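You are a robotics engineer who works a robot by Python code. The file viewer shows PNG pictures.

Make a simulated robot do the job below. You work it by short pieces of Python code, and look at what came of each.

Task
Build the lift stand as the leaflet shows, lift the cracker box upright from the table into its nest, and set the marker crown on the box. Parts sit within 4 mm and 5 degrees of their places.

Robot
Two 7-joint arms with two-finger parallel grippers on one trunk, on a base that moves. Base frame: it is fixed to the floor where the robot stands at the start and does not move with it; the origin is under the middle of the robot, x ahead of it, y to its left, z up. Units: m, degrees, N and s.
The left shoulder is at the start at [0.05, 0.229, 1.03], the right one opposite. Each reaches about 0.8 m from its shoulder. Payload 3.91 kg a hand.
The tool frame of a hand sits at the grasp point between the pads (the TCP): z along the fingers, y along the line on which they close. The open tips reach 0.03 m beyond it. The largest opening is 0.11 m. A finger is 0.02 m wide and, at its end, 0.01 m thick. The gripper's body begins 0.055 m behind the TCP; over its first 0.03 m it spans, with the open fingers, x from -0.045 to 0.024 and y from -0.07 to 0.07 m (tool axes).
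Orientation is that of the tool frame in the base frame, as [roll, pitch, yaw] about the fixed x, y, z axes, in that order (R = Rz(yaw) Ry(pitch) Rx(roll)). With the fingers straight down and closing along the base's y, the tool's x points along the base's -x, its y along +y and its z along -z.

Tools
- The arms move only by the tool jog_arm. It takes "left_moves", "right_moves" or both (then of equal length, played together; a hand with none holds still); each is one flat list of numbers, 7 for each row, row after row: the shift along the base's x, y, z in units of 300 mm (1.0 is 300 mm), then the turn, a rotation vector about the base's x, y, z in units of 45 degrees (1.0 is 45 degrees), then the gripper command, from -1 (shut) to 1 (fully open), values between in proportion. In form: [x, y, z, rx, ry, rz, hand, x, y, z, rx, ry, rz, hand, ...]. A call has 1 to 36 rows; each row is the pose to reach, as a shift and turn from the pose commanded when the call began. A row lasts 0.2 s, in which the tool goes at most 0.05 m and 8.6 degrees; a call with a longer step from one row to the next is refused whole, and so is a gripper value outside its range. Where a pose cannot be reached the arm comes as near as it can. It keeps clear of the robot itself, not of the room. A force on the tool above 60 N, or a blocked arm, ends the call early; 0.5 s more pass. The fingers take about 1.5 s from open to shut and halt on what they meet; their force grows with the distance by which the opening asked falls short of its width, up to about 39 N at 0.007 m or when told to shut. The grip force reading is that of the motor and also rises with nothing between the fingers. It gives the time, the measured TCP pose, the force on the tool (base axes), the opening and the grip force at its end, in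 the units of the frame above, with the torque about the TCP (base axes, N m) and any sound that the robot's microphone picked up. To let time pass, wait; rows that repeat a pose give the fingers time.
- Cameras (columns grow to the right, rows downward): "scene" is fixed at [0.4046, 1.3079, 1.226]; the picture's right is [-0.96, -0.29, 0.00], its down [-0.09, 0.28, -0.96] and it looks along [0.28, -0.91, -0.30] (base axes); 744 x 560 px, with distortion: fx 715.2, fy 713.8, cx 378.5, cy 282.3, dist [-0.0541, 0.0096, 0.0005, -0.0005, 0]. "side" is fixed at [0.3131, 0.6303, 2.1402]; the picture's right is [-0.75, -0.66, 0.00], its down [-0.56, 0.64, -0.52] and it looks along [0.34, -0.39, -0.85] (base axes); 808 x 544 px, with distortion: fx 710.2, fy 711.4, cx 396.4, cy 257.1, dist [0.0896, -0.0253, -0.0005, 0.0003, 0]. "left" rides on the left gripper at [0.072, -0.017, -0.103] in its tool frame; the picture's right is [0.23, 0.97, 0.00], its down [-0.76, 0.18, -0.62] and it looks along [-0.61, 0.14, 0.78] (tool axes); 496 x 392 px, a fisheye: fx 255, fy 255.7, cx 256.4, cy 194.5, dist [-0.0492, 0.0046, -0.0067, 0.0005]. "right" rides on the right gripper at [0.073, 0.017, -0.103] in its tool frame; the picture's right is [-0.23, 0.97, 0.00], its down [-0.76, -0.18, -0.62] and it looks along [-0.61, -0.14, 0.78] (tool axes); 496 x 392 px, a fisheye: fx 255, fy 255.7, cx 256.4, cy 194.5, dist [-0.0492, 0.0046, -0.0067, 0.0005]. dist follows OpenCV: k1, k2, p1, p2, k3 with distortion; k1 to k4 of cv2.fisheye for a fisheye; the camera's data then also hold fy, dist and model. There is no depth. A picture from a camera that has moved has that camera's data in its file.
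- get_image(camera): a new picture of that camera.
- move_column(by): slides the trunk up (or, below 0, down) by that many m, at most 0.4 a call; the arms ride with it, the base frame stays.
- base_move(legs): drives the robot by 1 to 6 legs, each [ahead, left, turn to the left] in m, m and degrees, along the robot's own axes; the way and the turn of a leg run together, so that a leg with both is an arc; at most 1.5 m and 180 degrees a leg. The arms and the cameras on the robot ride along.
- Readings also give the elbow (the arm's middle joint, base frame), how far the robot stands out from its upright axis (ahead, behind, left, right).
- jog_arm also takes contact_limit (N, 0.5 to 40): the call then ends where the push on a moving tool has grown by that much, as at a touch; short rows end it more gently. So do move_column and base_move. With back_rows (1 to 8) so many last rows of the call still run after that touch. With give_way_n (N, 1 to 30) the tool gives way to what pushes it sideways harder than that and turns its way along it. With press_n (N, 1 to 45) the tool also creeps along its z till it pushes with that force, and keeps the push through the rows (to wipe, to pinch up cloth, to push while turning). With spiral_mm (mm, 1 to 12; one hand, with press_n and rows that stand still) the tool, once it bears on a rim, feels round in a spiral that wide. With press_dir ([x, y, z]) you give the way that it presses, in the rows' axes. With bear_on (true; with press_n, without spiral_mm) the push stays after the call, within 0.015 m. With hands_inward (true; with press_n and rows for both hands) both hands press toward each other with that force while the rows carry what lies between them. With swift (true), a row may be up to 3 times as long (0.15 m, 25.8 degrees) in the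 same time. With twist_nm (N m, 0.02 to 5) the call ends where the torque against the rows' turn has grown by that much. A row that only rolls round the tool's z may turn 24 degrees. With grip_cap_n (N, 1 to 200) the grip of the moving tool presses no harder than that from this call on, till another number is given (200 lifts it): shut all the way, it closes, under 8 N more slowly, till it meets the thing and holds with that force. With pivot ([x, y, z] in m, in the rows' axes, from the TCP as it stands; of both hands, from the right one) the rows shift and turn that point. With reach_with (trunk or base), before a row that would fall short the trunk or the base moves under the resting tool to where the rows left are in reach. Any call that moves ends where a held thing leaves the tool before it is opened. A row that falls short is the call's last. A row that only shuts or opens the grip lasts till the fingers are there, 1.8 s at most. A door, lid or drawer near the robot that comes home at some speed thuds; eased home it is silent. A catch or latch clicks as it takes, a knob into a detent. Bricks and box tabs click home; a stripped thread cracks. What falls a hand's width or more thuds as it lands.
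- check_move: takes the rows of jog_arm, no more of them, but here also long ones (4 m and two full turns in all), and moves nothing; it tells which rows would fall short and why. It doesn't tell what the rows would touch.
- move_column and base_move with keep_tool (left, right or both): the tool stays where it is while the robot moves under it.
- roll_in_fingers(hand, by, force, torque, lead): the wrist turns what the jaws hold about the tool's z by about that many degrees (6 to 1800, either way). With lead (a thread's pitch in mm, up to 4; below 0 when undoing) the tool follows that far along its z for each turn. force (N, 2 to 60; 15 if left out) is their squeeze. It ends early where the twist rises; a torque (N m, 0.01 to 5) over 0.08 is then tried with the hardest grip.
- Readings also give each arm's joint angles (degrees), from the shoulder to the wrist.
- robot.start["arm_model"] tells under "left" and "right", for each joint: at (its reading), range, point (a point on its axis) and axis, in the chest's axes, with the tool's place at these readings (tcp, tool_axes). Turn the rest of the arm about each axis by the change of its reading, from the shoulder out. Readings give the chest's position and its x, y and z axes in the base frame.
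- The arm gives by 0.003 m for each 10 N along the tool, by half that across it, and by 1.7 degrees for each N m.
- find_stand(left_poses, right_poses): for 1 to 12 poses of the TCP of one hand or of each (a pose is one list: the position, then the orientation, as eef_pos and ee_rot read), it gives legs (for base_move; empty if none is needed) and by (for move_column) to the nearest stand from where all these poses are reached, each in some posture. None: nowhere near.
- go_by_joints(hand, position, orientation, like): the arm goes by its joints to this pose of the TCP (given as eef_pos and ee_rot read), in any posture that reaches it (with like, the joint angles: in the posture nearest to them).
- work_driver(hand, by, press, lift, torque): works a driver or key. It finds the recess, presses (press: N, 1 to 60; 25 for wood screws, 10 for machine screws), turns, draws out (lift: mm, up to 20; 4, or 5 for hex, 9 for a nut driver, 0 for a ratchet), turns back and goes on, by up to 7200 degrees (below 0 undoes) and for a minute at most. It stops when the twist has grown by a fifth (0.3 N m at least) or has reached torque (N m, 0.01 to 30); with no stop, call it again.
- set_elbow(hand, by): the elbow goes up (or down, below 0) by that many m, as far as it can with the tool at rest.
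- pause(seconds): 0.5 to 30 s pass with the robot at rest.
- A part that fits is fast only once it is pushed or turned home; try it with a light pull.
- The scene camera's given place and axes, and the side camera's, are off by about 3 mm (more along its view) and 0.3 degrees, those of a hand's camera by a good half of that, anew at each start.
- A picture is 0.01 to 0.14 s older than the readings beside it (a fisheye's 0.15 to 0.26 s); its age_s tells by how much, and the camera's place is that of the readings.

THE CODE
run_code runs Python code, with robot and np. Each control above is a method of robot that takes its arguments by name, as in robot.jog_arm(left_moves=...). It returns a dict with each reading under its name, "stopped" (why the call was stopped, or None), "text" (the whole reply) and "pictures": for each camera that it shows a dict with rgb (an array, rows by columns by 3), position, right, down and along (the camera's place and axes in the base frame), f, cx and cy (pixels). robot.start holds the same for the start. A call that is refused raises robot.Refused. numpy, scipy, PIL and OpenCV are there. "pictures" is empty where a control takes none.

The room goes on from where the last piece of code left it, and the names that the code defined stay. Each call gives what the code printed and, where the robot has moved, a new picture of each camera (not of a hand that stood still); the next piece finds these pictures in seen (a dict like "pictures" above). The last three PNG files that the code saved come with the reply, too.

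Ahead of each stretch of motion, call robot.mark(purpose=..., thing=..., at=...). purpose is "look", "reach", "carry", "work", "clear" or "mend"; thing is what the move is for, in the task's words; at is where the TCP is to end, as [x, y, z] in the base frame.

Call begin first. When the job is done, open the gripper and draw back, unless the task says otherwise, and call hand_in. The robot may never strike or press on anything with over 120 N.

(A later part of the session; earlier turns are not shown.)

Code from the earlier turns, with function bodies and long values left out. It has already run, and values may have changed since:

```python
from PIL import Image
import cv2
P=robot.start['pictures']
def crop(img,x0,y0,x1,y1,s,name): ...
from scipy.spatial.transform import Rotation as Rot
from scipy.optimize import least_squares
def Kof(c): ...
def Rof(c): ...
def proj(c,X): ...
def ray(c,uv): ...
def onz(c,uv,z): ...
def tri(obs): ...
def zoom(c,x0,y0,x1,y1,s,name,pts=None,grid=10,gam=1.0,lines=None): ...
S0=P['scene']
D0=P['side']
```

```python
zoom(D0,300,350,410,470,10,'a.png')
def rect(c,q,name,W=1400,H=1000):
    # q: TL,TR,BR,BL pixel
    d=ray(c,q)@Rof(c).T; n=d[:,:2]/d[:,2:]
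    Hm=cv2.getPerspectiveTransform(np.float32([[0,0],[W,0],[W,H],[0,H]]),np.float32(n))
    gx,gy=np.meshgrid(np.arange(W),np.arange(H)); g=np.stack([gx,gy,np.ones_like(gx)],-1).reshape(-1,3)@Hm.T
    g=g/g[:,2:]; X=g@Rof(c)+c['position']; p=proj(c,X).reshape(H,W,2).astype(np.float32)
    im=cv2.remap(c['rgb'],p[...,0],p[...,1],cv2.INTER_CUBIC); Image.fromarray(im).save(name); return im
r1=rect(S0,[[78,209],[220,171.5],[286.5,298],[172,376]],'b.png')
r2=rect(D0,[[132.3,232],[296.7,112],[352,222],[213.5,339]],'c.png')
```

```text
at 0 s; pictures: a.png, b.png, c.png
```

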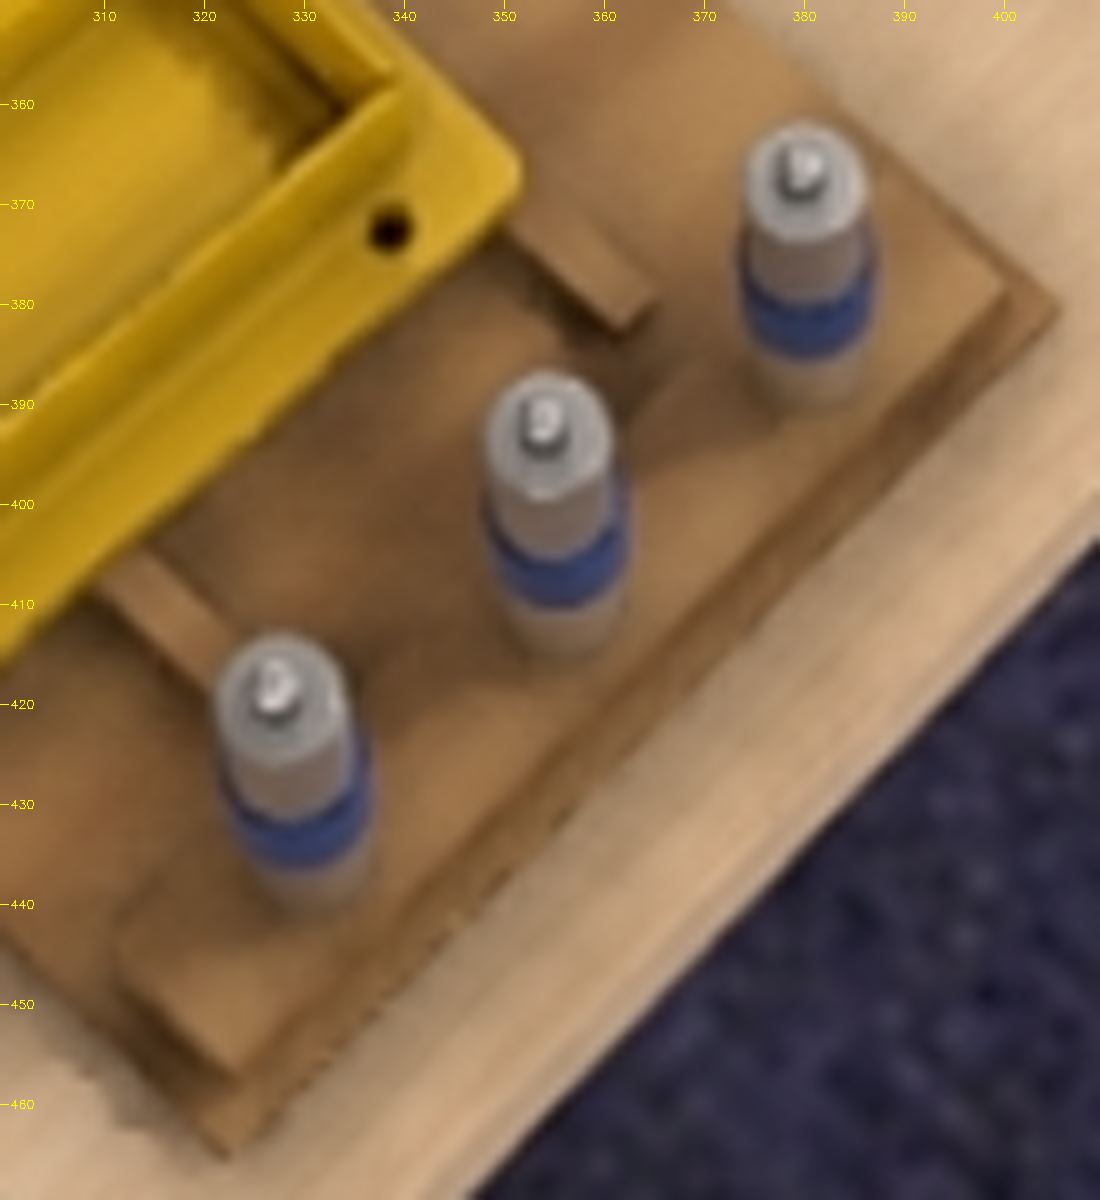

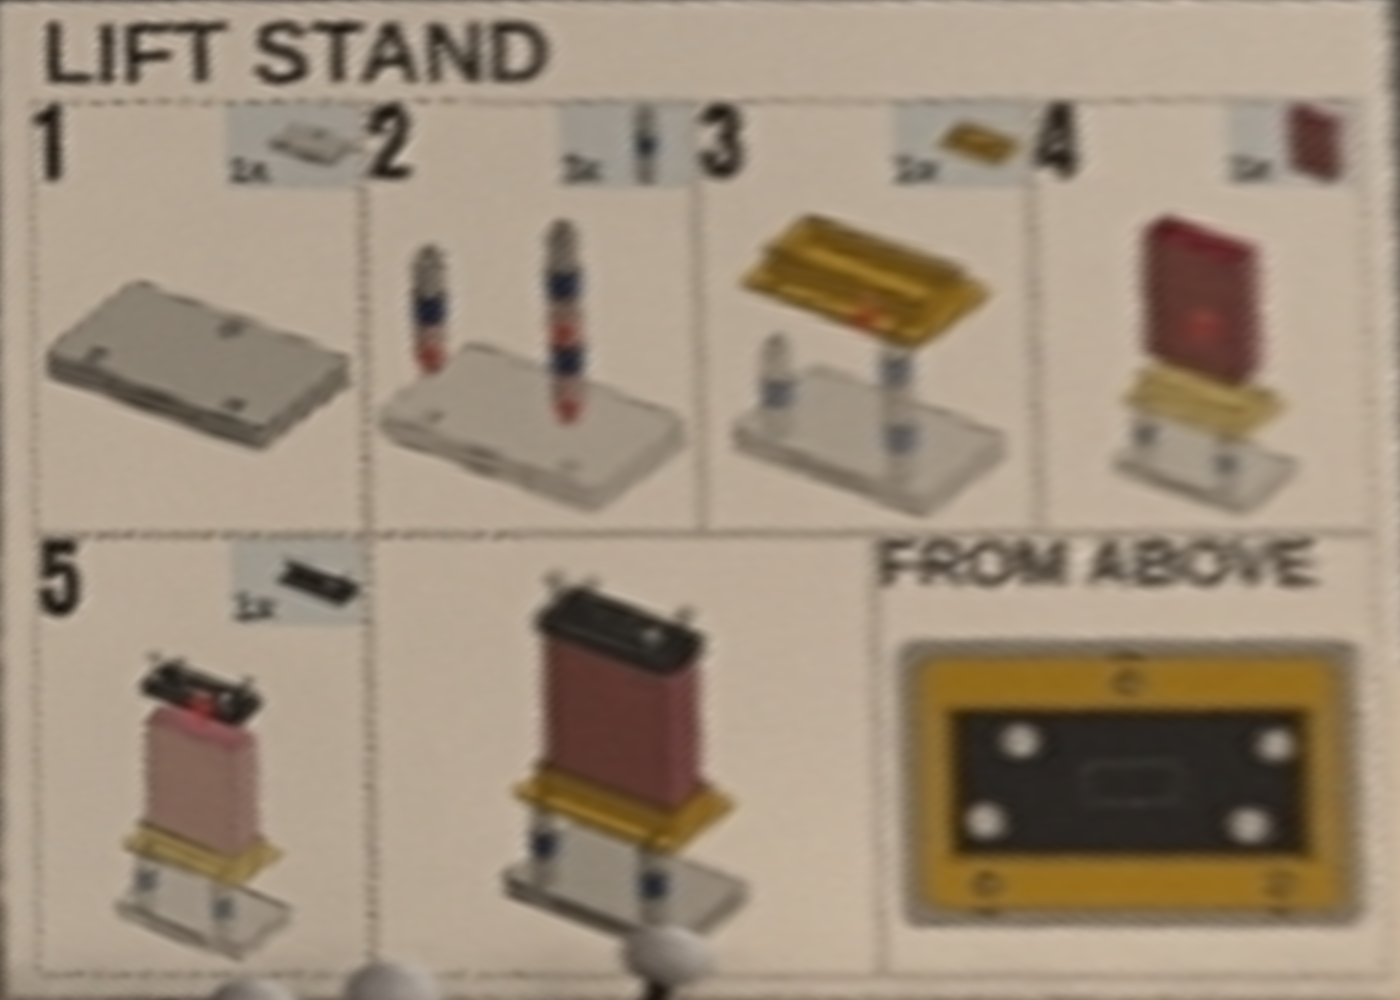

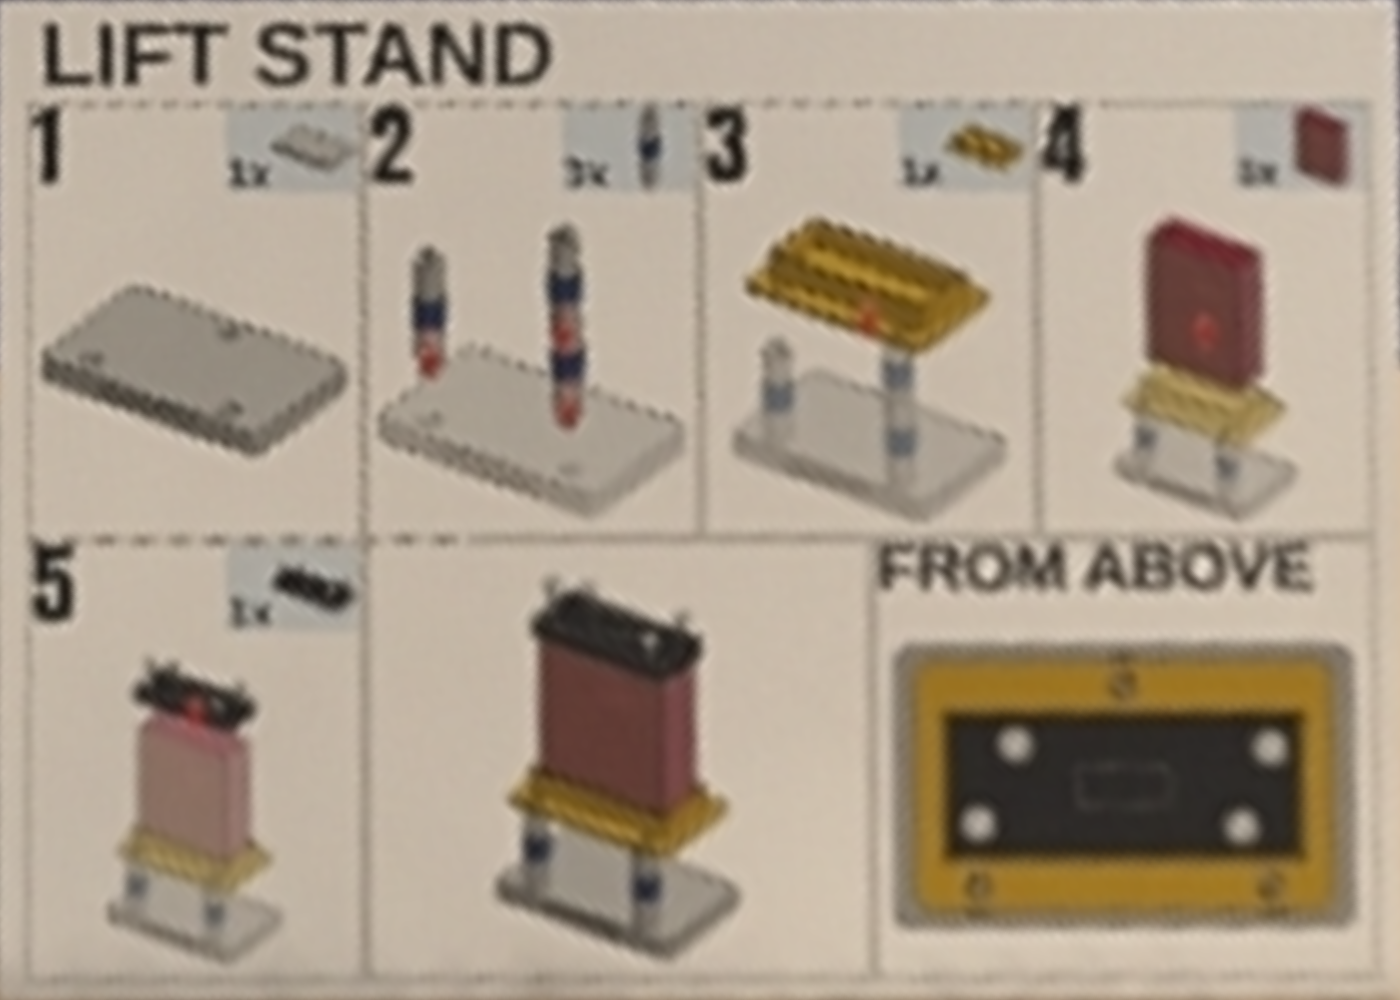

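```python
def z2p(x0,y0,s,px,py): return np.array([(px+.5)/s-.5+x0,(py+.5)/s-.5+y0])
Sa=lambda x,y:z2p(175,280,8,x,y); Sb=lambda x,y:z2p(325,275,8,x,y); Sc=lambda x,y:z2p(295,175,8,x,y)
Da=lambda x,y:z2p(205,295,8,x,y); Db=lambda x,y:z2p(385,240,9,x,y); Dc=lambda x,y:z2p(390,120,9,x,y); Dd=lambda x,y:z2p(300,350,10,x,y)
pairs={
'plate hole far-right':(Sb(722,159),Db(623,249)),
'plate hole near':(Sb(1048,278),Db(770,660)),
'post1 tip':(Sb(427,390),Dd(277,685)),
'post2 tip':(Sb(547,265),Dd(545,415)),
'post3 tip':(Sb(655,156),Dd(803,163)),
'post1 sh':(Sb(426,443),Dd(280,700)),
'post2 sh':(Sb(546,320),Dd(549,436)),
'post3 sh':(Sb(653,207),Dd(806,182)),
'nest hole nl':(Sa(1092,888),Da(650,997)),
'nest hole nr':(Sb(202,650),Da(1072,625)),
'ball FL':(Sa(193,636),Da(158,454)),
'ball NL':(Sa(287,547),Da(168,530)),
'ball FR':(Sa(454,379),Da(480,102)),
'ball NR':(Sa(603,426),Da(553,227)),
'nest wall NL':(Sa(988,778),Da(548,975)),
'nest wall FL':(Sa(636,712),Da(368,765)),
'nest wall FR':(Sa(1068,402),Da(897,320)),
'nest wall NR':(Sb(182,487),Da(1085,505)),
'crown FLtop':(Sa(86,808),Da(62,565)),
'crown NLbot':(Sa(428,875),Da(260,722)),
'crown NRbot':(Sa(762,527),Da(706,245)),
'box front top L':(Sc(483,150),Dc(373,256)),
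'box front top R':(Sc(1060,163),Dc(968,503)),
'box front bot L':(Sc(488,853),Dc(333,757)),
'box front bot R':(Sc(1038,866),Dc(880,982)),
'box back top L':(Sc(503,98),Dc(472,95)),
'box back top R':(Sc(1058,110),Dc(1062,328)),
'cloth FL':(Sc(365,950),Dc(104,955)),
'cloth NL':(Sc(1065,880),Dc(893,1013)),
'board NL':(Sb(468,1150),Dd(228,1155)),
'board NR':(Sb(822,648),Dd(1060,305)),
'table NL':([395,438],[322,488]),
'table FL':([46,375],[133.5,301]),
'table NR':([522.5,239],[662,139.5]),
'table FR':([329.5,222.5],[481,28]),
'leaf TL':([78,209],[132.3,232]),'leaf TR':([220,171.5],[296.7,112]),'leaf BR':([286.5,298],[352,222]),'leaf BL':([172,376],[213.5,339]),
'cup top':(Sb(236,200),[379.2,287.5])
}
T={}
for k,(a,b) in pairs.items():
    X,e=tri([(S0,a),(D0,b)]); T[k]=X; print(k,X,e)
```

```text
plate hole far-right [ 0.7511 -0.0668  0.7617] [array([-1. , -0.3]), array([0.8, 0.5])]
plate hole near [ 0.6522 -0.0009  0.7612] [array([-1.3, -0.3]), array([1. , 0.7])]
post1 tip [0.6904 0.3903 0.8674] [array([-1.5, -0.4]), array([1. , 0.7])]
post2 tip [0.6884 0.3204 0.8681] [array([-1.6, -0.4]), array([1.1, 0.7])]
post3 tip [0.6856 0.2512 0.8685] [array([-1.5, -0.4]), array([1.1, 0.7])]
post1 sh [0.6909 0.39   0.8571] [array([-1.7, -0.5]), array([1.1, 0.7])]
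post2 sh [0.6884 0.3202 0.8569] [array([-1.5, -0.4]), array([1.1, 0.7])]
post3 sh [0.686  0.2504 0.8573] [array([-1.4, -0.4]), array([1. , 0.7])]
nest hole nl [0.7816 0.4263 0.7648] [array([-1.3, -0.4]), array([0.8, 0.5])]
nest hole nr [0.7703 0.2875 0.765 ] [array([-1.3, -0.4]), array([0.9, 0.6])]
ball FL [0.9741 0.4126 0.7843] [array([-0.7, -0.2]), array([0.5, 0.2])]
ball NL [0.942  0.4292 0.8136] [array([-1. , -0.3]), array([0.7, 0.3])]
ball FR [0.9821 0.2911 0.7929] [array([-0.7, -0.2]), array([0.6, 0.3])]
ball NR [0.9411 0.3034 0.7916] [array([-1. , -0.3]), array([0.7, 0.4])]
nest wall NL [0.7944 0.4427 0.7924] [array([-1.5, -0.4]), array([1. , 0.6])]
nest wall FL [0.8676 0.4352 0.7923] [array([-1.1, -0.3]), array([0.8, 0.4])]
nest wall FR [0.8534 0.2633 0.7925] [array([-1.4, -0.4]), array([1. , 0.6])]
nest wall NR [0.781  0.2687 0.7926] [array([-1.3, -0.4]), array([0.9, 0.6])]
crown FLtop [0.9801 0.4456 0.7615] [array([-0.9, -0.3]), array([0.6, 0.3])]
crown NLbot [0.9116 0.4398 0.7551] [array([-1.5, -0.4]), array([1. , 0.5])]
crown NRbot [0.9213 0.2723 0.7591] [array([-1.1, -0.3]), array([0.8, 0.4])]
box front top L [ 0.9171 -0.173   0.9478] [array([-0.8, -0.2]), array([0.7, 0.4])]
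box front top R [ 0.7635 -0.2082  0.9466] [array([-1.5, -0.4]), array([1.3, 0.9])]
box front bot L [ 0.9171 -0.1701  0.7452] [array([-1. , -0.3]), array([0.8, 0.5])]
box front bot R [ 0.7646 -0.2103  0.7431] [array([-0.7, -0.2]), array([0.6, 0.4])]
box back top L [ 0.9283 -0.2234  0.9536] [array([-0.8, -0.2]), array([0.7, 0.4])]
box back top R [ 0.7764 -0.2605  0.9521] [array([-1.3, -0.4]), array([1.3, 0.8])]
cloth FL [ 0.9226 -0.0831  0.7426] [array([-0.9, -0.3]), array([0.8, 0.5])]
cloth NL [ 0.7562 -0.206   0.7411] [array([-0.9, -0.2]), array([0.8, 0.5])]
board NL [0.6684 0.4397 0.7442] [array([-2.1, -0.6]), array([1.3, 0.9])]
board NR [0.6606 0.2025 0.7447] [array([-1.6, -0.4]), array([1.1, 0.8])]
table NL [0.6418 0.4695 0.7332] [array([-1.8, -0.5]), array([1.1, 0.8])]
table FL [1.237  0.4553 0.739 ] [array([-0.3, -0.1]), array([0.3, 0.1])]
table NR [ 0.5987 -0.7147  0.7406] [array([-1. , -0.2]), array([1. , 0.6])]
table FR [ 1.1944 -0.7356  0.7451] [array([-0.1, -0. ]), array([0.1, 0.1])]
leaf TL [1.1794 0.3984 1.0074] [array([-0.4, -0.2]), array([0.4, 0.1])]
leaf TR [ 1.1625 -0.0196  1.008 ] [array([-1. , -0.4]), array([1. , 0.5])]
leaf BR [ 1.0173 -0.013   0.7445] [array([-0.4, -0.1]), array([0.4, 0.2])]
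leaf BL [1.0331 0.402  0.7427] [array([-0.8, -0.2]), array([0.6, 0.2])]
cup top [0.829  0.0959 0.7951] [array([-1.4, -0.4]), array([1.1, 0.6])]
at 0 s; pictures: none, as the robot has not moved
```

```python
zoom(S0,560,80,744,560,2.5,'a.png',gam=0.6,grid=20)
zoom(D0,560,180,808,544,3,'b.png',gam=0.6,grid=20)
print('knee',tri([(S0,[690,475]),(D0,[655,468])]))
print('plate holes',onz(D0,[Db(279,637),Db(623,249),Db(770,660)],0.7615))
def rpy(R): return list(np.round(Rot.from_matrix(R).as_euler('xyz',degrees=True),2))
def Rm(e): return Rot.from_euler('xyz',e,degrees=True).as_matrix()
def down(yaw): return Rm([180,0,yaw])
Rc=Rot.from_euler('y',13,degrees=True).as_matrix()
for name,L,Rr in [('posts',[[.69,.39,.84,180,0,180],[.686,.25,.84,180,0,180],[.751,-.067,.83,180,0,180],[.652,0,.83,180,0,180],[.825,.35,.80,180,0,90],[.70,0,.89,180,0,-90]],[[.845,-.215,.93,180,0,-167],[.70,0,1.1,180,0,90]]),
  ('crown',[[.96,.36,.80]+rpy(Rc@down(90)),[.70,0,1.12,180,0,-90]],None),('crown2',[[.96,.36,.80]+rpy(Rc@down(-90)),[.70,0,1.12,180,0,90]],None)]:
    kw=dict(left_poses=[[float(a) for a in p] for p in L])
    if Rr: kw['right_poses']=Rr
    r=robot.find_stand(**kw); print(name,r['text'])
```

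```text
knee (array([ 0.1582, -0.1348,  0.3935]), [array([0., 0.]), array([-0., -0.])])
plate holes [[ 0.7476  0.0727  0.7615]
 [ 0.7534 -0.0667  0.7615]
 [ 0.6548 -0.0007  0.7615]]
posts legs: [[0.375, 0.0, 0.0]]
by: 0.0
crown legs: [[0.45, 0.0, 0.0], [0.0, 0.0, -15.0]]
by: 0.0
crown2 legs: [[0.45, 0.0, 0.0], [0.0, 0.0, -15.0]]
by: 0.0
at 0 s; pictures: scene, side, a.png, b.png
```

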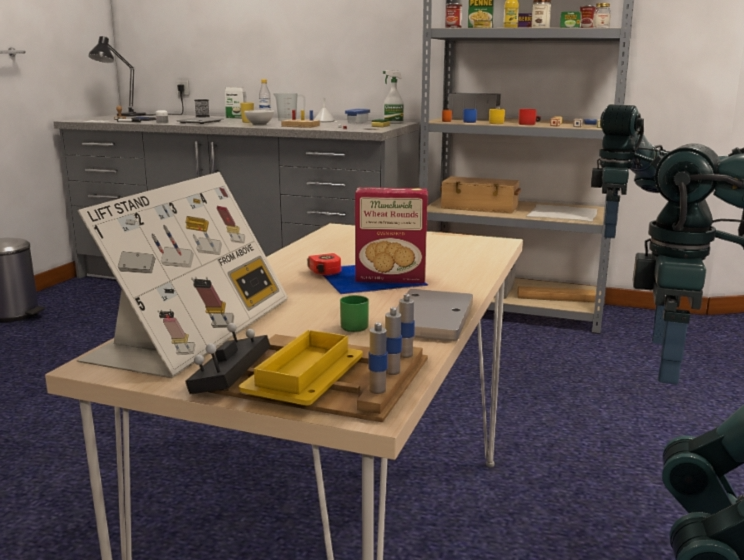

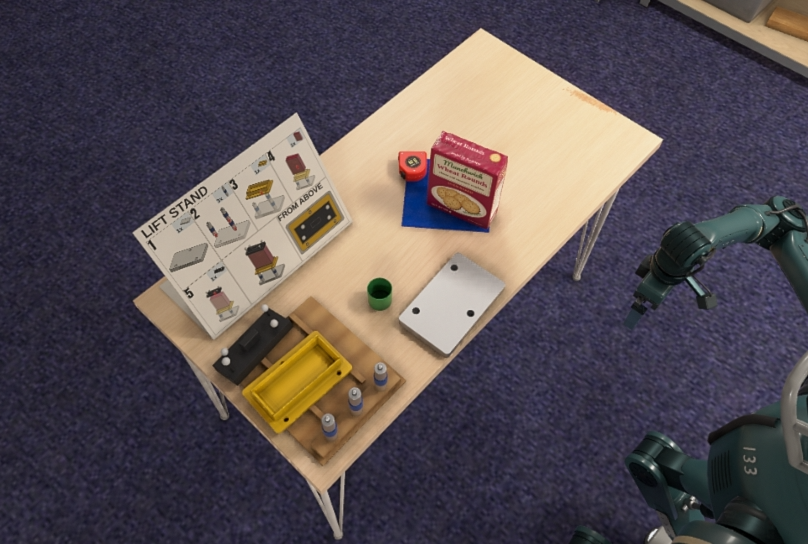

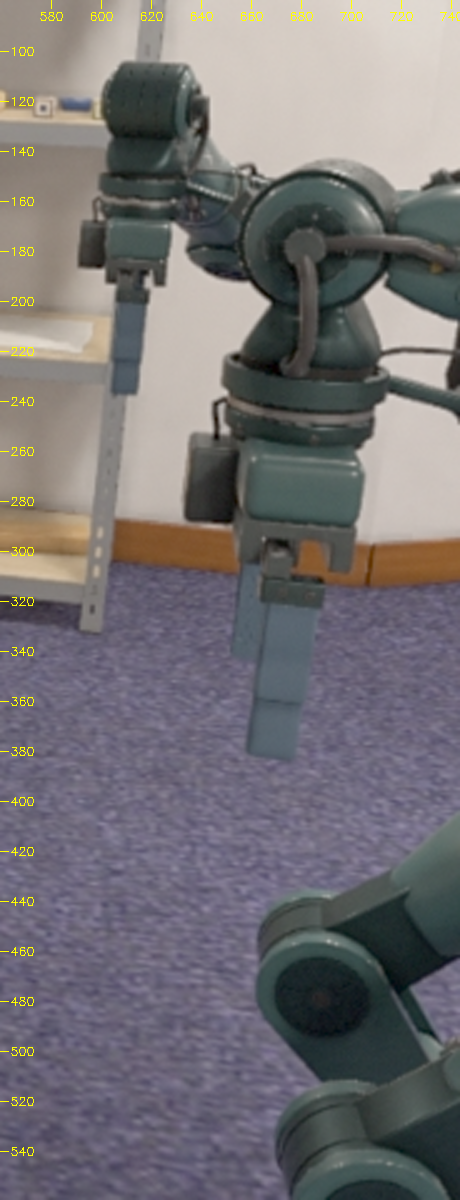

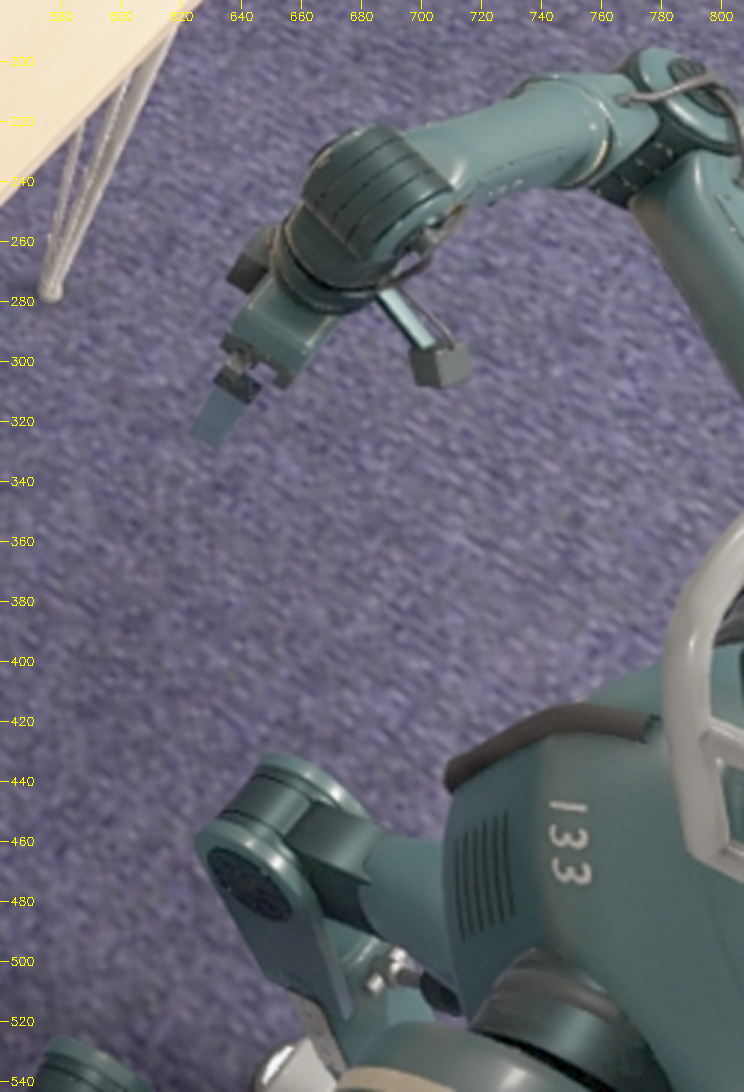

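```python
AM=robot.start['arm_model']
def fk(side,q):
    m=AM[side]; R=np.eye(3); t=np.zeros(3); pts=[]
    for i in range(7):
        p=np.array(m['point'][i]); a=np.array(m['axis'][i]); a=a/np.linalg.norm(a)
        pts.append(R@p+t)
        Ri=Rot.from_rotvec(a*np.radians(q[i]-m['at'][i])).as_matrix()
        t=t+R@(p-Ri@p); R=R@Ri
    return R@np.array(m['tcp'])+t, R@np.array(m['tool_axes']).T, np.array(pts)
def ik(side,p,R,q0,w=0.002):
    rg=np.array(AM[side]['range']); q0=np.clip(np.array(q0,float),rg[:,0]+.5,rg[:,1]-.5)
    def f(q):
        a,B,_=fk(side,q)
        mg=np.minimum(q-rg[:,0],rg[:,1]-q)
        return np.r_[(a-p)*100,Rot.from_matrix(B@R.T).as_rotvec()*20,w*(q-q0)*0.2,0.004*np.maximum(0,25-mg)]
    s=least_squares(f,q0,bounds=(rg[:,0],rg[:,1]),max_nfev=60)
    a,B,pts=fk(side,s.x)
    return s.x,np.linalg.norm(a-p),np.degrees(np.linalg.norm(Rot.from_matrix(B@R.T).as_rotvec())),pts
def scan(ch,hd=0):
    ch=np.array(ch); Rb=Rot.from_euler('z',hd,degrees=True).as_matrix()
    seqL=[('p3',[.686,.25,.83],down(180)),('A',[.753,-.067,.826],down(150)),('p1',[.69,.39,.83],down(180)),('B',[.655,0,.826],down(150)),
      ('nest',[.824,.352,.802],down(265)),('mid',[.76,.2,.93],down(180)),('nestP',[.70,0,.89],down(92)),('mid',[.76,.2,.93],down(180)),('crown',[.955,.358,.80],Rc@down(273)),('mid',[.8,.2,1.1],down(180)),('crownP',[.70,0,1.15],down(92))]
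    seqR=[('box',[.846,-.216,.92],down(193)),('boxup',[.846,-.216,1.09],down(220)),('boxP',[.70,0,1.08],down(272))]
    for side,seq in(('left',seqL),('right',seqR)):
        q=AM[side]['at']
        for n,p,R in seq:
            q,e,er,pts=ik(side,Rb.T@(np.array(p)-ch),Rb.T@R,q)
            print(f'  {side} {n:7s} e={e*1000:.0f} {er:.0f}',np.round(q).astype(int),'elbow',np.round(Rb@pts[3]+ch,2))
for ch in ([.30,.05,1.13],[.38,.07,1.13],[.40,.07,1.10]):
    print(ch); scan(ch)
```

```text
[0.3, 0.05, 1.13]
  left p3      e=0 0 [ 58  51 -73 117  68 -91  63] elbow [0.53 0.51 1.02]
  left A       e=0 0 [ 73  -9 -88  62  73 -86  41] elbow [0.64 0.21 1.04]
  left p1      e=0 0 [ 70  72 -87 112  78 -77  41] elbow [0.46 0.57 1.09]
  left B       e=0 0 [ 72   8 -92  98  71 -88  62] elbow [0.64 0.3  1.03]
  left nest    e=0 0 [ 68  46 -80  78  76 -80 117] elbow [0.56 0.49 1.05]
  left mid     e=0 0 [ 87  39 -88 101  88 -90  63] elbow [0.6  0.46 1.12]
  left nestP   e=0 0 [ 85   7 -93  93  85 -86  -2] elbow [0.66 0.3  1.1 ]
  left mid     e=0 0 [ 89  39 -90 101  89 -89  63] elbow [0.6  0.46 1.12]
  left crown   e=30 8 [ 77  10 -86   8  86 -82  90] elbow [0.65 0.32 1.06]
  left mid     e=0 0 [ 122   29 -109   83  118  -91   49] elbow [0.59 0.41 1.27]
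  left crownP  e=0 0 [ 129    4 -101   80  130  -91  -16] elbow [0.59 0.28 1.32]
  right box     e=0 0 [  85   43  -86   79  -94   90 -157] elbow [ 0.59 -0.37  1.11]
  right boxup   e=21 9 [  98   41  -75   80  -90  109 -172] elbow [ 0.59 -0.37  1.17]
  right boxP    e=27 11 [  91   19  -64  108  -84  115 -172] elbow [ 0.65 -0.26  1.14]
[0.38, 0.07, 1.13]
  left p3      e=0 0 [ 56  54 -78 132  65 -91  76] elbow [0.6  0.54 1.02]
  left A       e=0 0 [ 69  -9 -89  77  69 -90  56] elbow [0.71 0.23 1.02]
  left p1      e=0 0 [ 67  81 -89 129  72 -75  51] elbow [0.49 0.6  1.1 ]
  left B       e=0 0 [ 70   3 -96 108  69 -90  76] elbow [0.72 0.29 1.02]
  left nest    e=0 0 [ 66  56 -84 101  74 -79 130] elbow [0.6  0.55 1.05]
  left mid     e=0 0 [ 87  41 -89 119  88 -90  78] elbow [0.68 0.49 1.12]
  left nestP   e=0 0 [ 85   3 -95 104  84 -86  13] elbow [0.74 0.3  1.1 ]
  left mid     e=0 0 [ 89  41 -91 119  89 -89  78] elbow [0.68 0.49 1.13]
  left crown   e=0 0 [ 76  25 -92  39  92 -88 107] elbow [0.71 0.41 1.06]
  left mid     e=0 0 [ 124   35 -104  102  118  -91   64] elbow [0.65 0.46 1.27]
  left crownP  e=0 0 [129   4 -91  92 129 -91   0] elbow [0.67 0.3  1.32]
  right box     e=0 0 [  82   57  -84  101  -94   91 -150] elbow [ 0.61 -0.41  1.11]
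  right boxup   e=7 3 [  94   52  -67   96  -86  115 -172] elbow [ 0.64 -0.39  1.15]
  right boxP    e=3 1 [  90   24  -61  120  -75  115 -172] elbow [ 0.72 -0.27  1.14]
[0.4, 0.07, 1.1]
  left p3      e=0 0 [ 64  56 -82 138  70 -91  82] elbow [0.62 0.54 1.02]
  left A       e=0 0 [ 75  -8 -90  83  75 -90  62] elbow [0.74 0.23 1.02]
  left p1      e=0 0 [ 73  85 -92 135  76 -78  51] elbow [0.49 0.61 1.09]
  left B       e=0 0 [ 75   1 -96 113  74 -90  82] elbow [0.75 0.29 1.02]
  left nest    e=0 0 [ 72  60 -88 108  77 -80 133] elbow [0.61 0.56 1.05]
  left mid     e=0 0 [ 94  42 -90 123  94 -90  81] elbow [0.69 0.49 1.12]
  left nestP   e=0 0 [ 90   3 -94 108  89 -87  17] elbow [0.76 0.29 1.1 ]
  left mid     e=0 0 [ 96  42 -92 123  94 -89  81] elbow [0.69 0.49 1.12]
  left crown   e=0 0 [ 82  32 -98  53  96 -88 114] elbow [0.72 0.45 1.06]
  left mid     e=0 0 [ 132   35 -106  103  124  -91   64] elbow [0.65 0.46 1.27]
  left crownP  e=0 0 [136   4 -92  91 136 -91  -2] elbow [0.67 0.3  1.32]
  right box     e=0 0 [  91   60  -89  106  -89   91 -147] elbow [ 0.62 -0.42  1.1 ]
  right boxup   e=3 1 [ 102   54  -73   97  -79  115 -172] elbow [ 0.64 -0.4   1.15]
  right boxP    e=0 0 [ 100   26  -65  120  -66  110 -172] elbow [ 0.73 -0.28  1.16]
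at 0 s; pictures: none, as the robot has not moved
```

```python
LOG=[]
def show(r,keys=('t','left_eef_pos','left_ee_rot','left_wrist_force','left_gripper_width','left_joint angles','right_eef_pos','right_ee_rot','right_wrist_force','right_gripper_width','robot x, y, heading','chest position','stands out')):
    print(r['text'])
robot.mark(purpose='reach',thing='first post of the lift stand',at=[0.694,0.554,1.02])
r=robot.move_column(by=0.10); print(r['text'])
if r['stopped'] is None:
    r=robot.base_move(legs=[[0.38,0.08,0]]); print(r['text']); print(r['pictures'].keys())
```

```text
t: 1.8
left_eef_pos: [0.3148, 0.4752, 1.0193]
left_ee_rot: [180.0, 0.0, -180.0]
left_wrist_force: [-0.7, -0.4, 0.1]
left_moment: [-0.04, -0.02, 0.0]
left_gripper_width: 0.11
left_gripper_force: 0.0
left_joint angles: [39.7, 104.7, -33.0, 113.2, 103.4, -92.6, 14.7]
left_elbow: [0.0182, 0.5341, 1.19]
right_eef_pos: [0.3757, -0.1801, 1.0259]
right_ee_rot: [180.0, 0.0, 180.0]
right_wrist_force: [0.2, 0.1, -0.8]
right_moment: [-0.03, 0.02, 0.01]
right_gripper_width: 0.1101
right_gripper_force: 0.1
right_joint angles: [77.3, 44.4, -57.3, 119.7, -86.2, 115.0, -106.5]
right_elbow: [0.2804, -0.4347, 1.0892]
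trunk travel left (down, up): [-0.35, 0.153]
robot x, y, heading: [0.0006, -0.0007, -0.1]
stands out: [0.421, 0.295, 0.593, 0.504]
chest position: [0.0005, -0.0009, 1.1284]
chest axes: [[1.0, 0.0, -0.0001], [0.0, 1.0, -0.0001], [0.0001, 0.0001, 1.0]]
t: 4.1
left_eef_pos: [0.7008, 0.554, 1.0191]
left_ee_rot: [-179.9, -0.2, 179.9]
left_wrist_force: [0.7, -0.7, 0.0]
left_moment: [0.0, 0.02, 0.03]
left_gripper_width: 0.11
left_gripper_force: 0.0
left_joint angles: [39.7, 104.6, -32.9, 113.1, 103.4, -92.7, 14.7]
left_elbow: [0.4042, 0.6123, 1.1904]
right_eef_pos: [0.7596, -0.1006, 1.0266]
right_ee_rot: [180.0, -0.1, 179.9]
right_wrist_force: [0.6, 1.2, 0.2]
right_moment: [-0.01, 0.03, 0.0]
right_gripper_width: 0.1101
right_gripper_force: 0.1
right_joint angles: [77.4, 44.3, -57.2, 119.6, -86.0, 115.2, -106.4]
right_elbow: [0.664, -0.3544, 1.0892]
trunk travel left (down, up): [-0.349, 0.154]
robot x, y, heading: [0.3826, 0.0796, -0.0]
stands out: [0.422, 0.295, 0.594, 0.503]
chest position: [0.3859, 0.0796, 1.1295]
chest axes: [[1.0, -0.0024, -0.0014], [0.0024, 1.0, -0.0004], [0.0014, 0.0004, 1.0]]
dict_keys([])
at 4 s; pictures: scene, right, left, side
```

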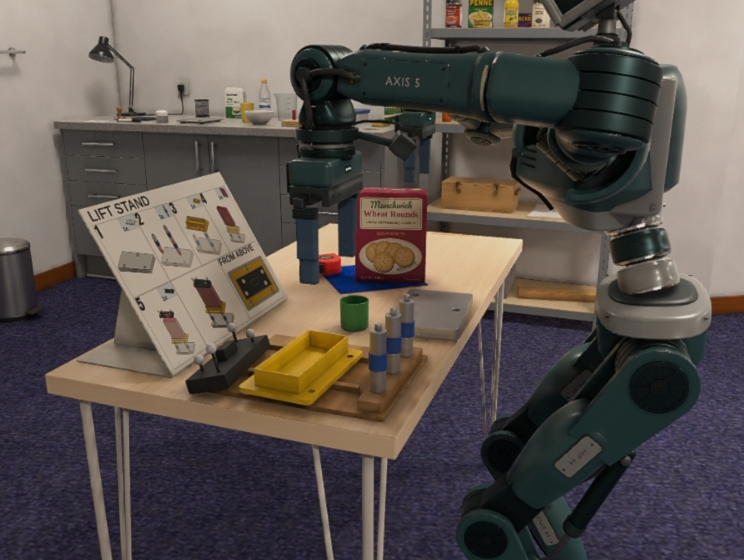

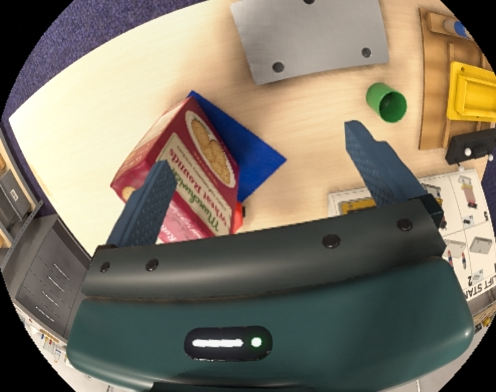

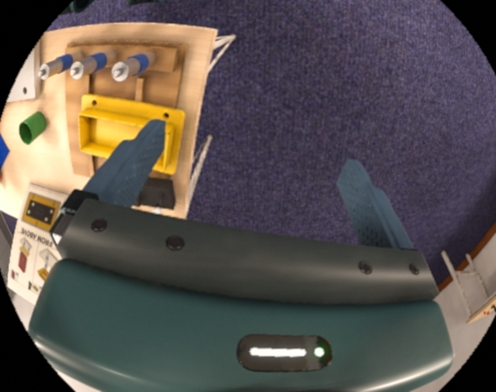

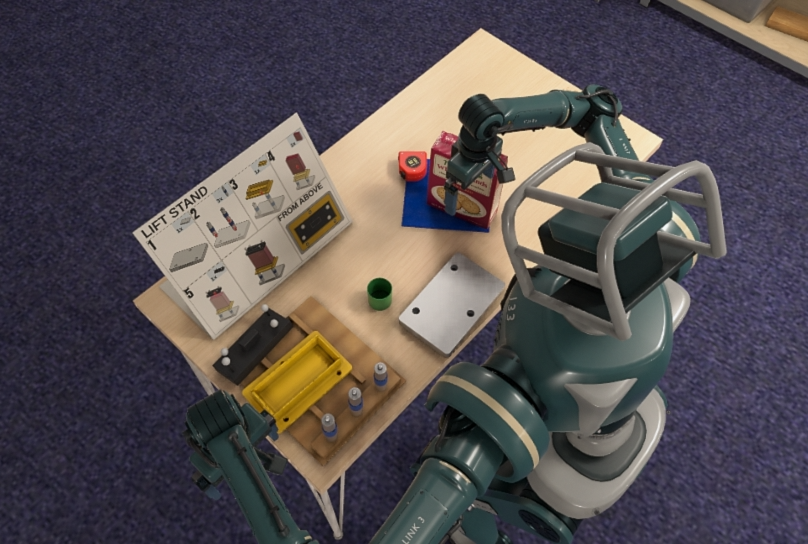

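```python
V={}
def keep(name,r):
    for k,c in seen.items():
        c=dict(c); c['kind']=k
        if k in('left','right'):
            c['tp']=np.array(r[k+'_eef_pos']); c['tR']=Rm(r[k+'_ee_rot'])
        V[name+'_'+k]=c
for k in P:
    c=dict(P[k]); c['kind']=k
    if k in('left','right'): c['tp']=np.array(robot.start[k+'_eef_pos']); c['tR']=Rm(robot.start[k+'_ee_rot'])
    V['0_'+k]=c
keep('1',r)
for n in('0_left','1_left','0_right','1_right'):
    c=V[n]; print(n,c['tR'].T@(c['position']-c['tp']), (Rof(c)@c['tR']).ravel())
print(r['left_eef_pos'],r['left_ee_rot'])
pts=np.array([T[k] for k in T if 'table' not in k]+[[0.7476,0.0727,0.7615]])
zoom(V['1_left'],0,10,230,240,5,'a.png',pts=pts)
zoom(V['1_right'],220,0,496,200,5,'b.png',pts=pts)
zoom(V['1_right'],90,70,300,250,6,'c.png',pts=pts)
```

```text
0_left [ 0.0731 -0.0158 -0.1047] [ 0.2267  0.974   0.0004 -0.7611  0.1774 -0.624  -0.6078  0.1411  0.7815]
1_left [ 0.0726 -0.0192 -0.1055] [ 0.2257  0.9742 -0.0008 -0.7607  0.1757 -0.6249 -0.6086  0.1417  0.7807]
0_right [ 0.0735  0.018  -0.104 ] [-0.2278  0.9737  0.0019 -0.7618 -0.177  -0.6232 -0.6065 -0.1434  0.7821]
1_right [ 0.0707  0.0168 -0.1032] [-0.2271  0.9739  0.0002 -0.7612 -0.1774 -0.6238 -0.6074 -0.1418  0.7816]
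[0.7008, 0.554, 1.0191] [-179.9, -0.2, 179.9]
at 4 s; pictures: a.png, b.png, c.png
```

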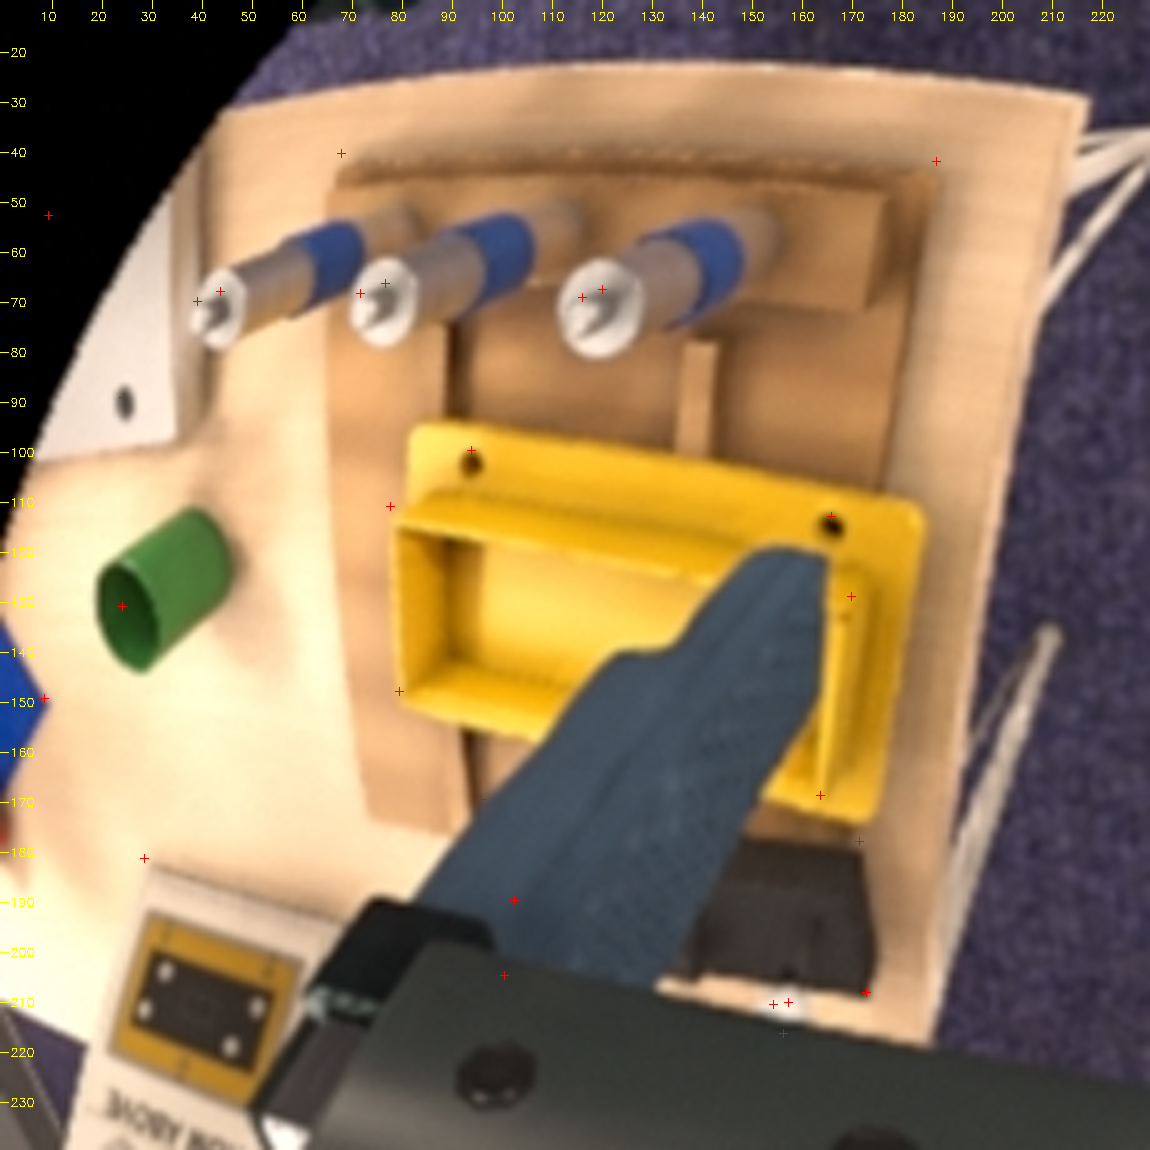

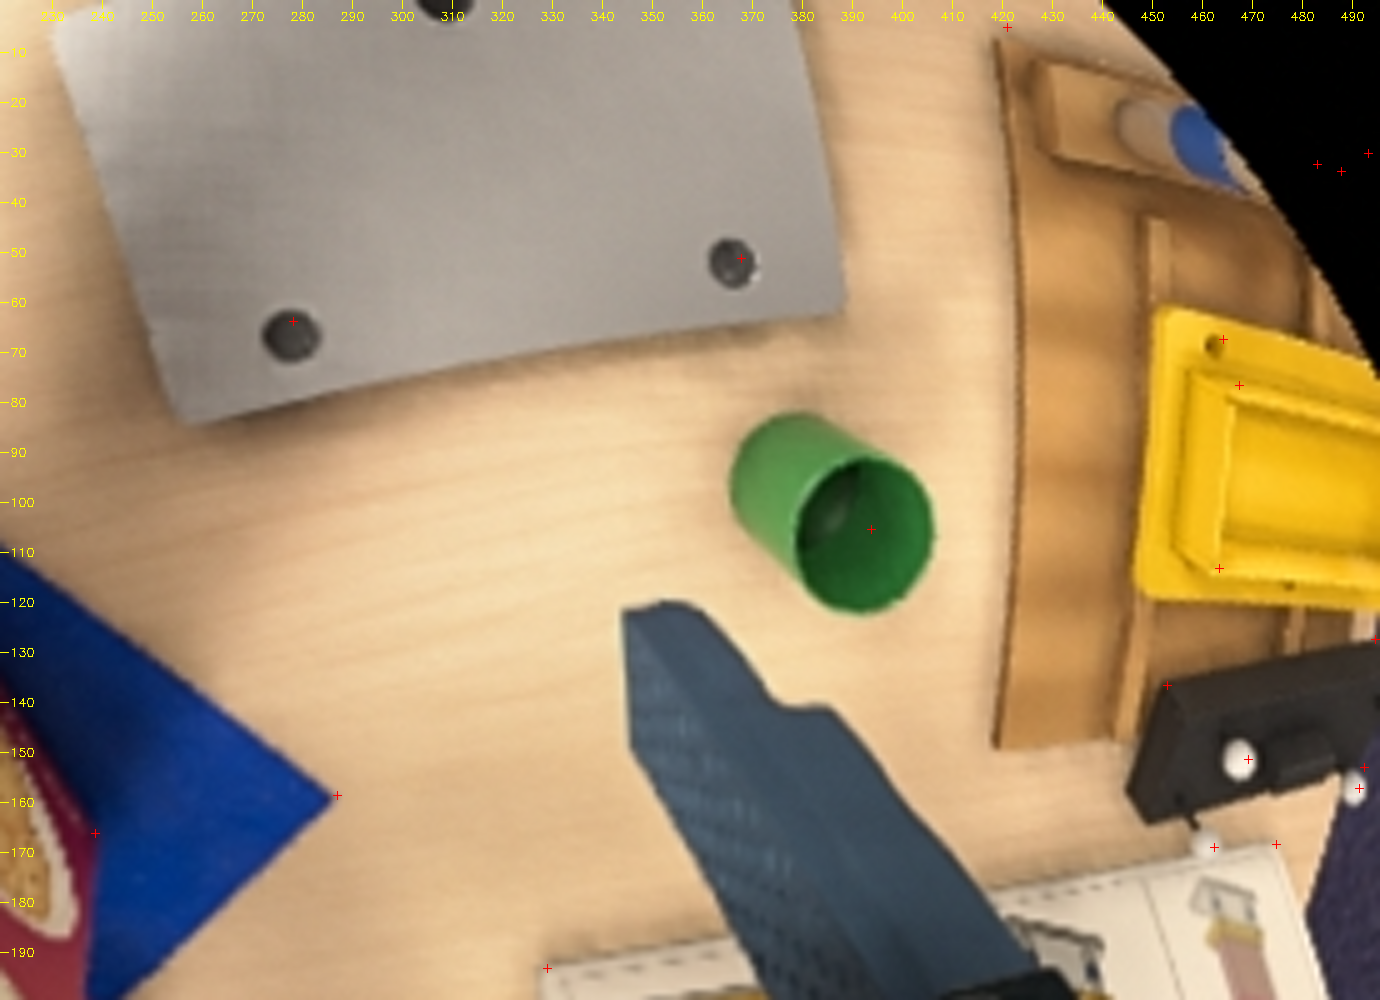

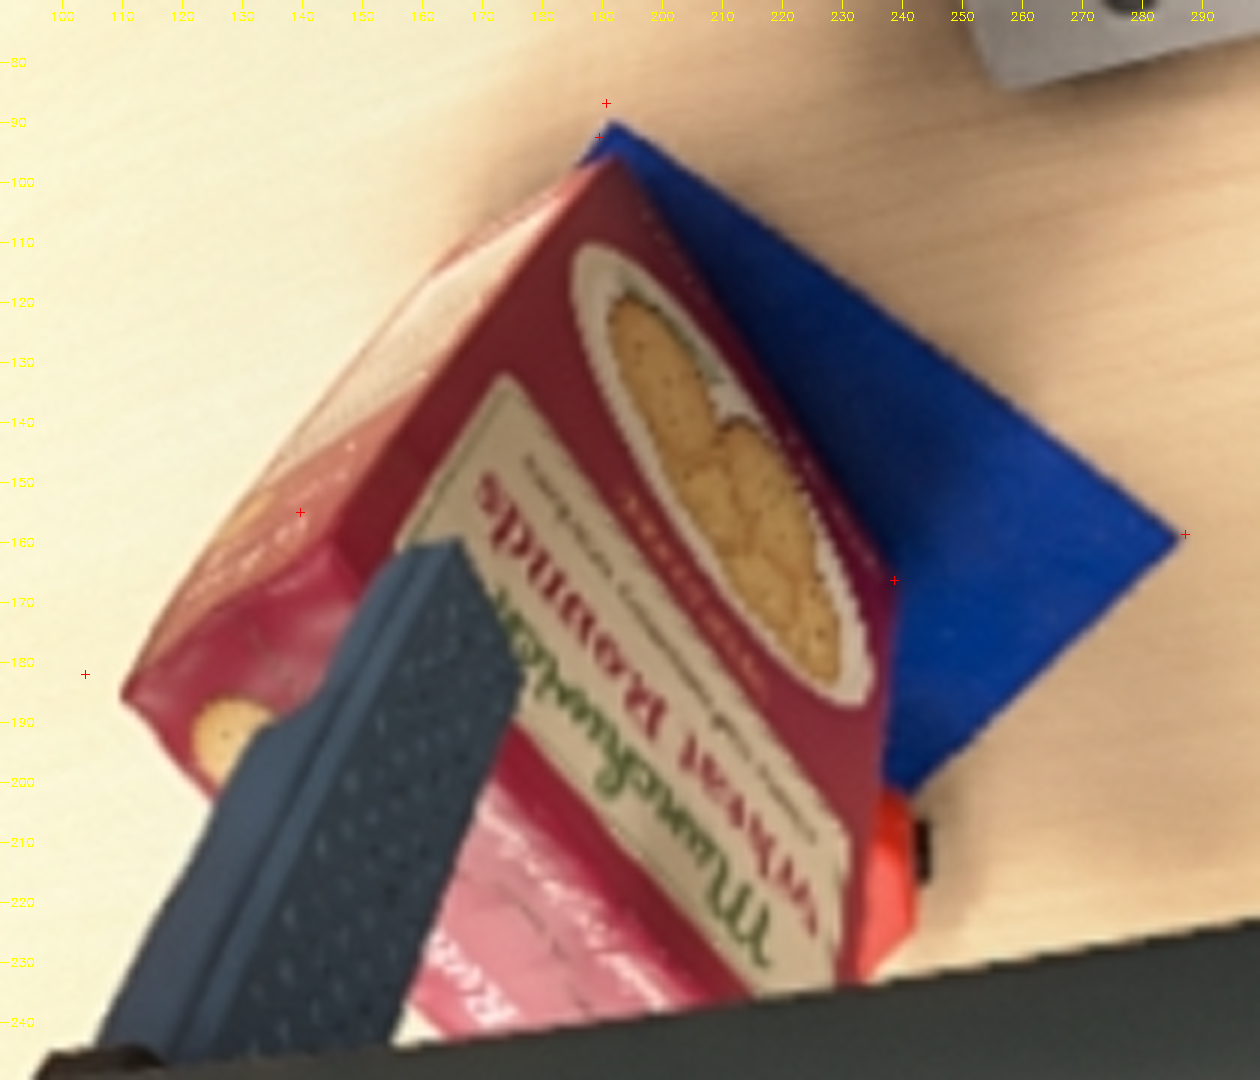

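```python
MG={'left':np.array([0.0724,-0.017,-0.1038]),'right':np.array([0.0725,0.017,-0.1033])}
RG={'left':Rof(V['0_left'])@V['0_left']['tR'],'right':Rof(V['1_right'])@V['1_right']['tR']}
def toolcam(c,m=None,R=None):
    k=c['kind']; d=dict(c); d['position']=MG[k] if m is None else m; R=RG[k] if R is None else R
    d['right'],d['down'],d['along']=R; return d
def tips(w,z=0.03): return np.array([[sx*0.01,sy*(w/2+t),z] for sy in(-1,1) for sx in(1,-1) for t in(0,0.01)])
c=toolcam(V['0_left']); print(proj(c,tips(0.11)))
zoom(c,110,105,190,185,8,'t1.png',pts=tips(0.11),gam=0.6); zoom(c,320,140,400,220,8,'t2.png',pts=tips(0.11),gam=0.6)
c=toolcam(V['1_right']); print(proj(c,tips(0.11)))
zoom(c,120,140,200,220,8,'t3.png',pts=tips(0.11),gam=0.6); zoom(c,325,105,405,185,8,'t4.png',pts=tips(0.11),gam=0.6)
import os
def tile(names,out,cols=2):
    ims=[np.array(Image.open(n)) for n in names]
    h=max(i.shape[0] for i in ims); w=max(i.shape[1] for i in ims); rows=(len(ims)+cols-1)//cols
    A=np.zeros((h*rows,w*cols,3),np.uint8)
    for k,i in enumerate(ims): A[(k//cols)*h:(k//cols)*h+i.shape[0],(k%cols)*w:(k%cols)*w+i.shape[1]]=i
    for n in names: os.remove(n)
    Image.fromarray(A).save(out)
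tile(['t1.png','t2.png','t3.png','t4.png'],'a.png')
```

```text
[[168.8185 121.0536]
 [153.3514 118.9043]
 [167.0163 150.173 ]
 [152.4538 147.8028]
 [344.8834 157.7311]
 [357.8454 161.3302]
 [333.23   182.5319]
 [345.8323 185.3819]]
[[167.9372 158.3284]
 [154.9546 161.9236]
 [179.6359 183.1527]
 [167.0142 185.9959]
 [344.4208 121.5893]
 [359.9183 119.4294]
 [346.2001 150.7582]
 [360.7879 148.3769]]
at 4 s; pictures: a.png
```

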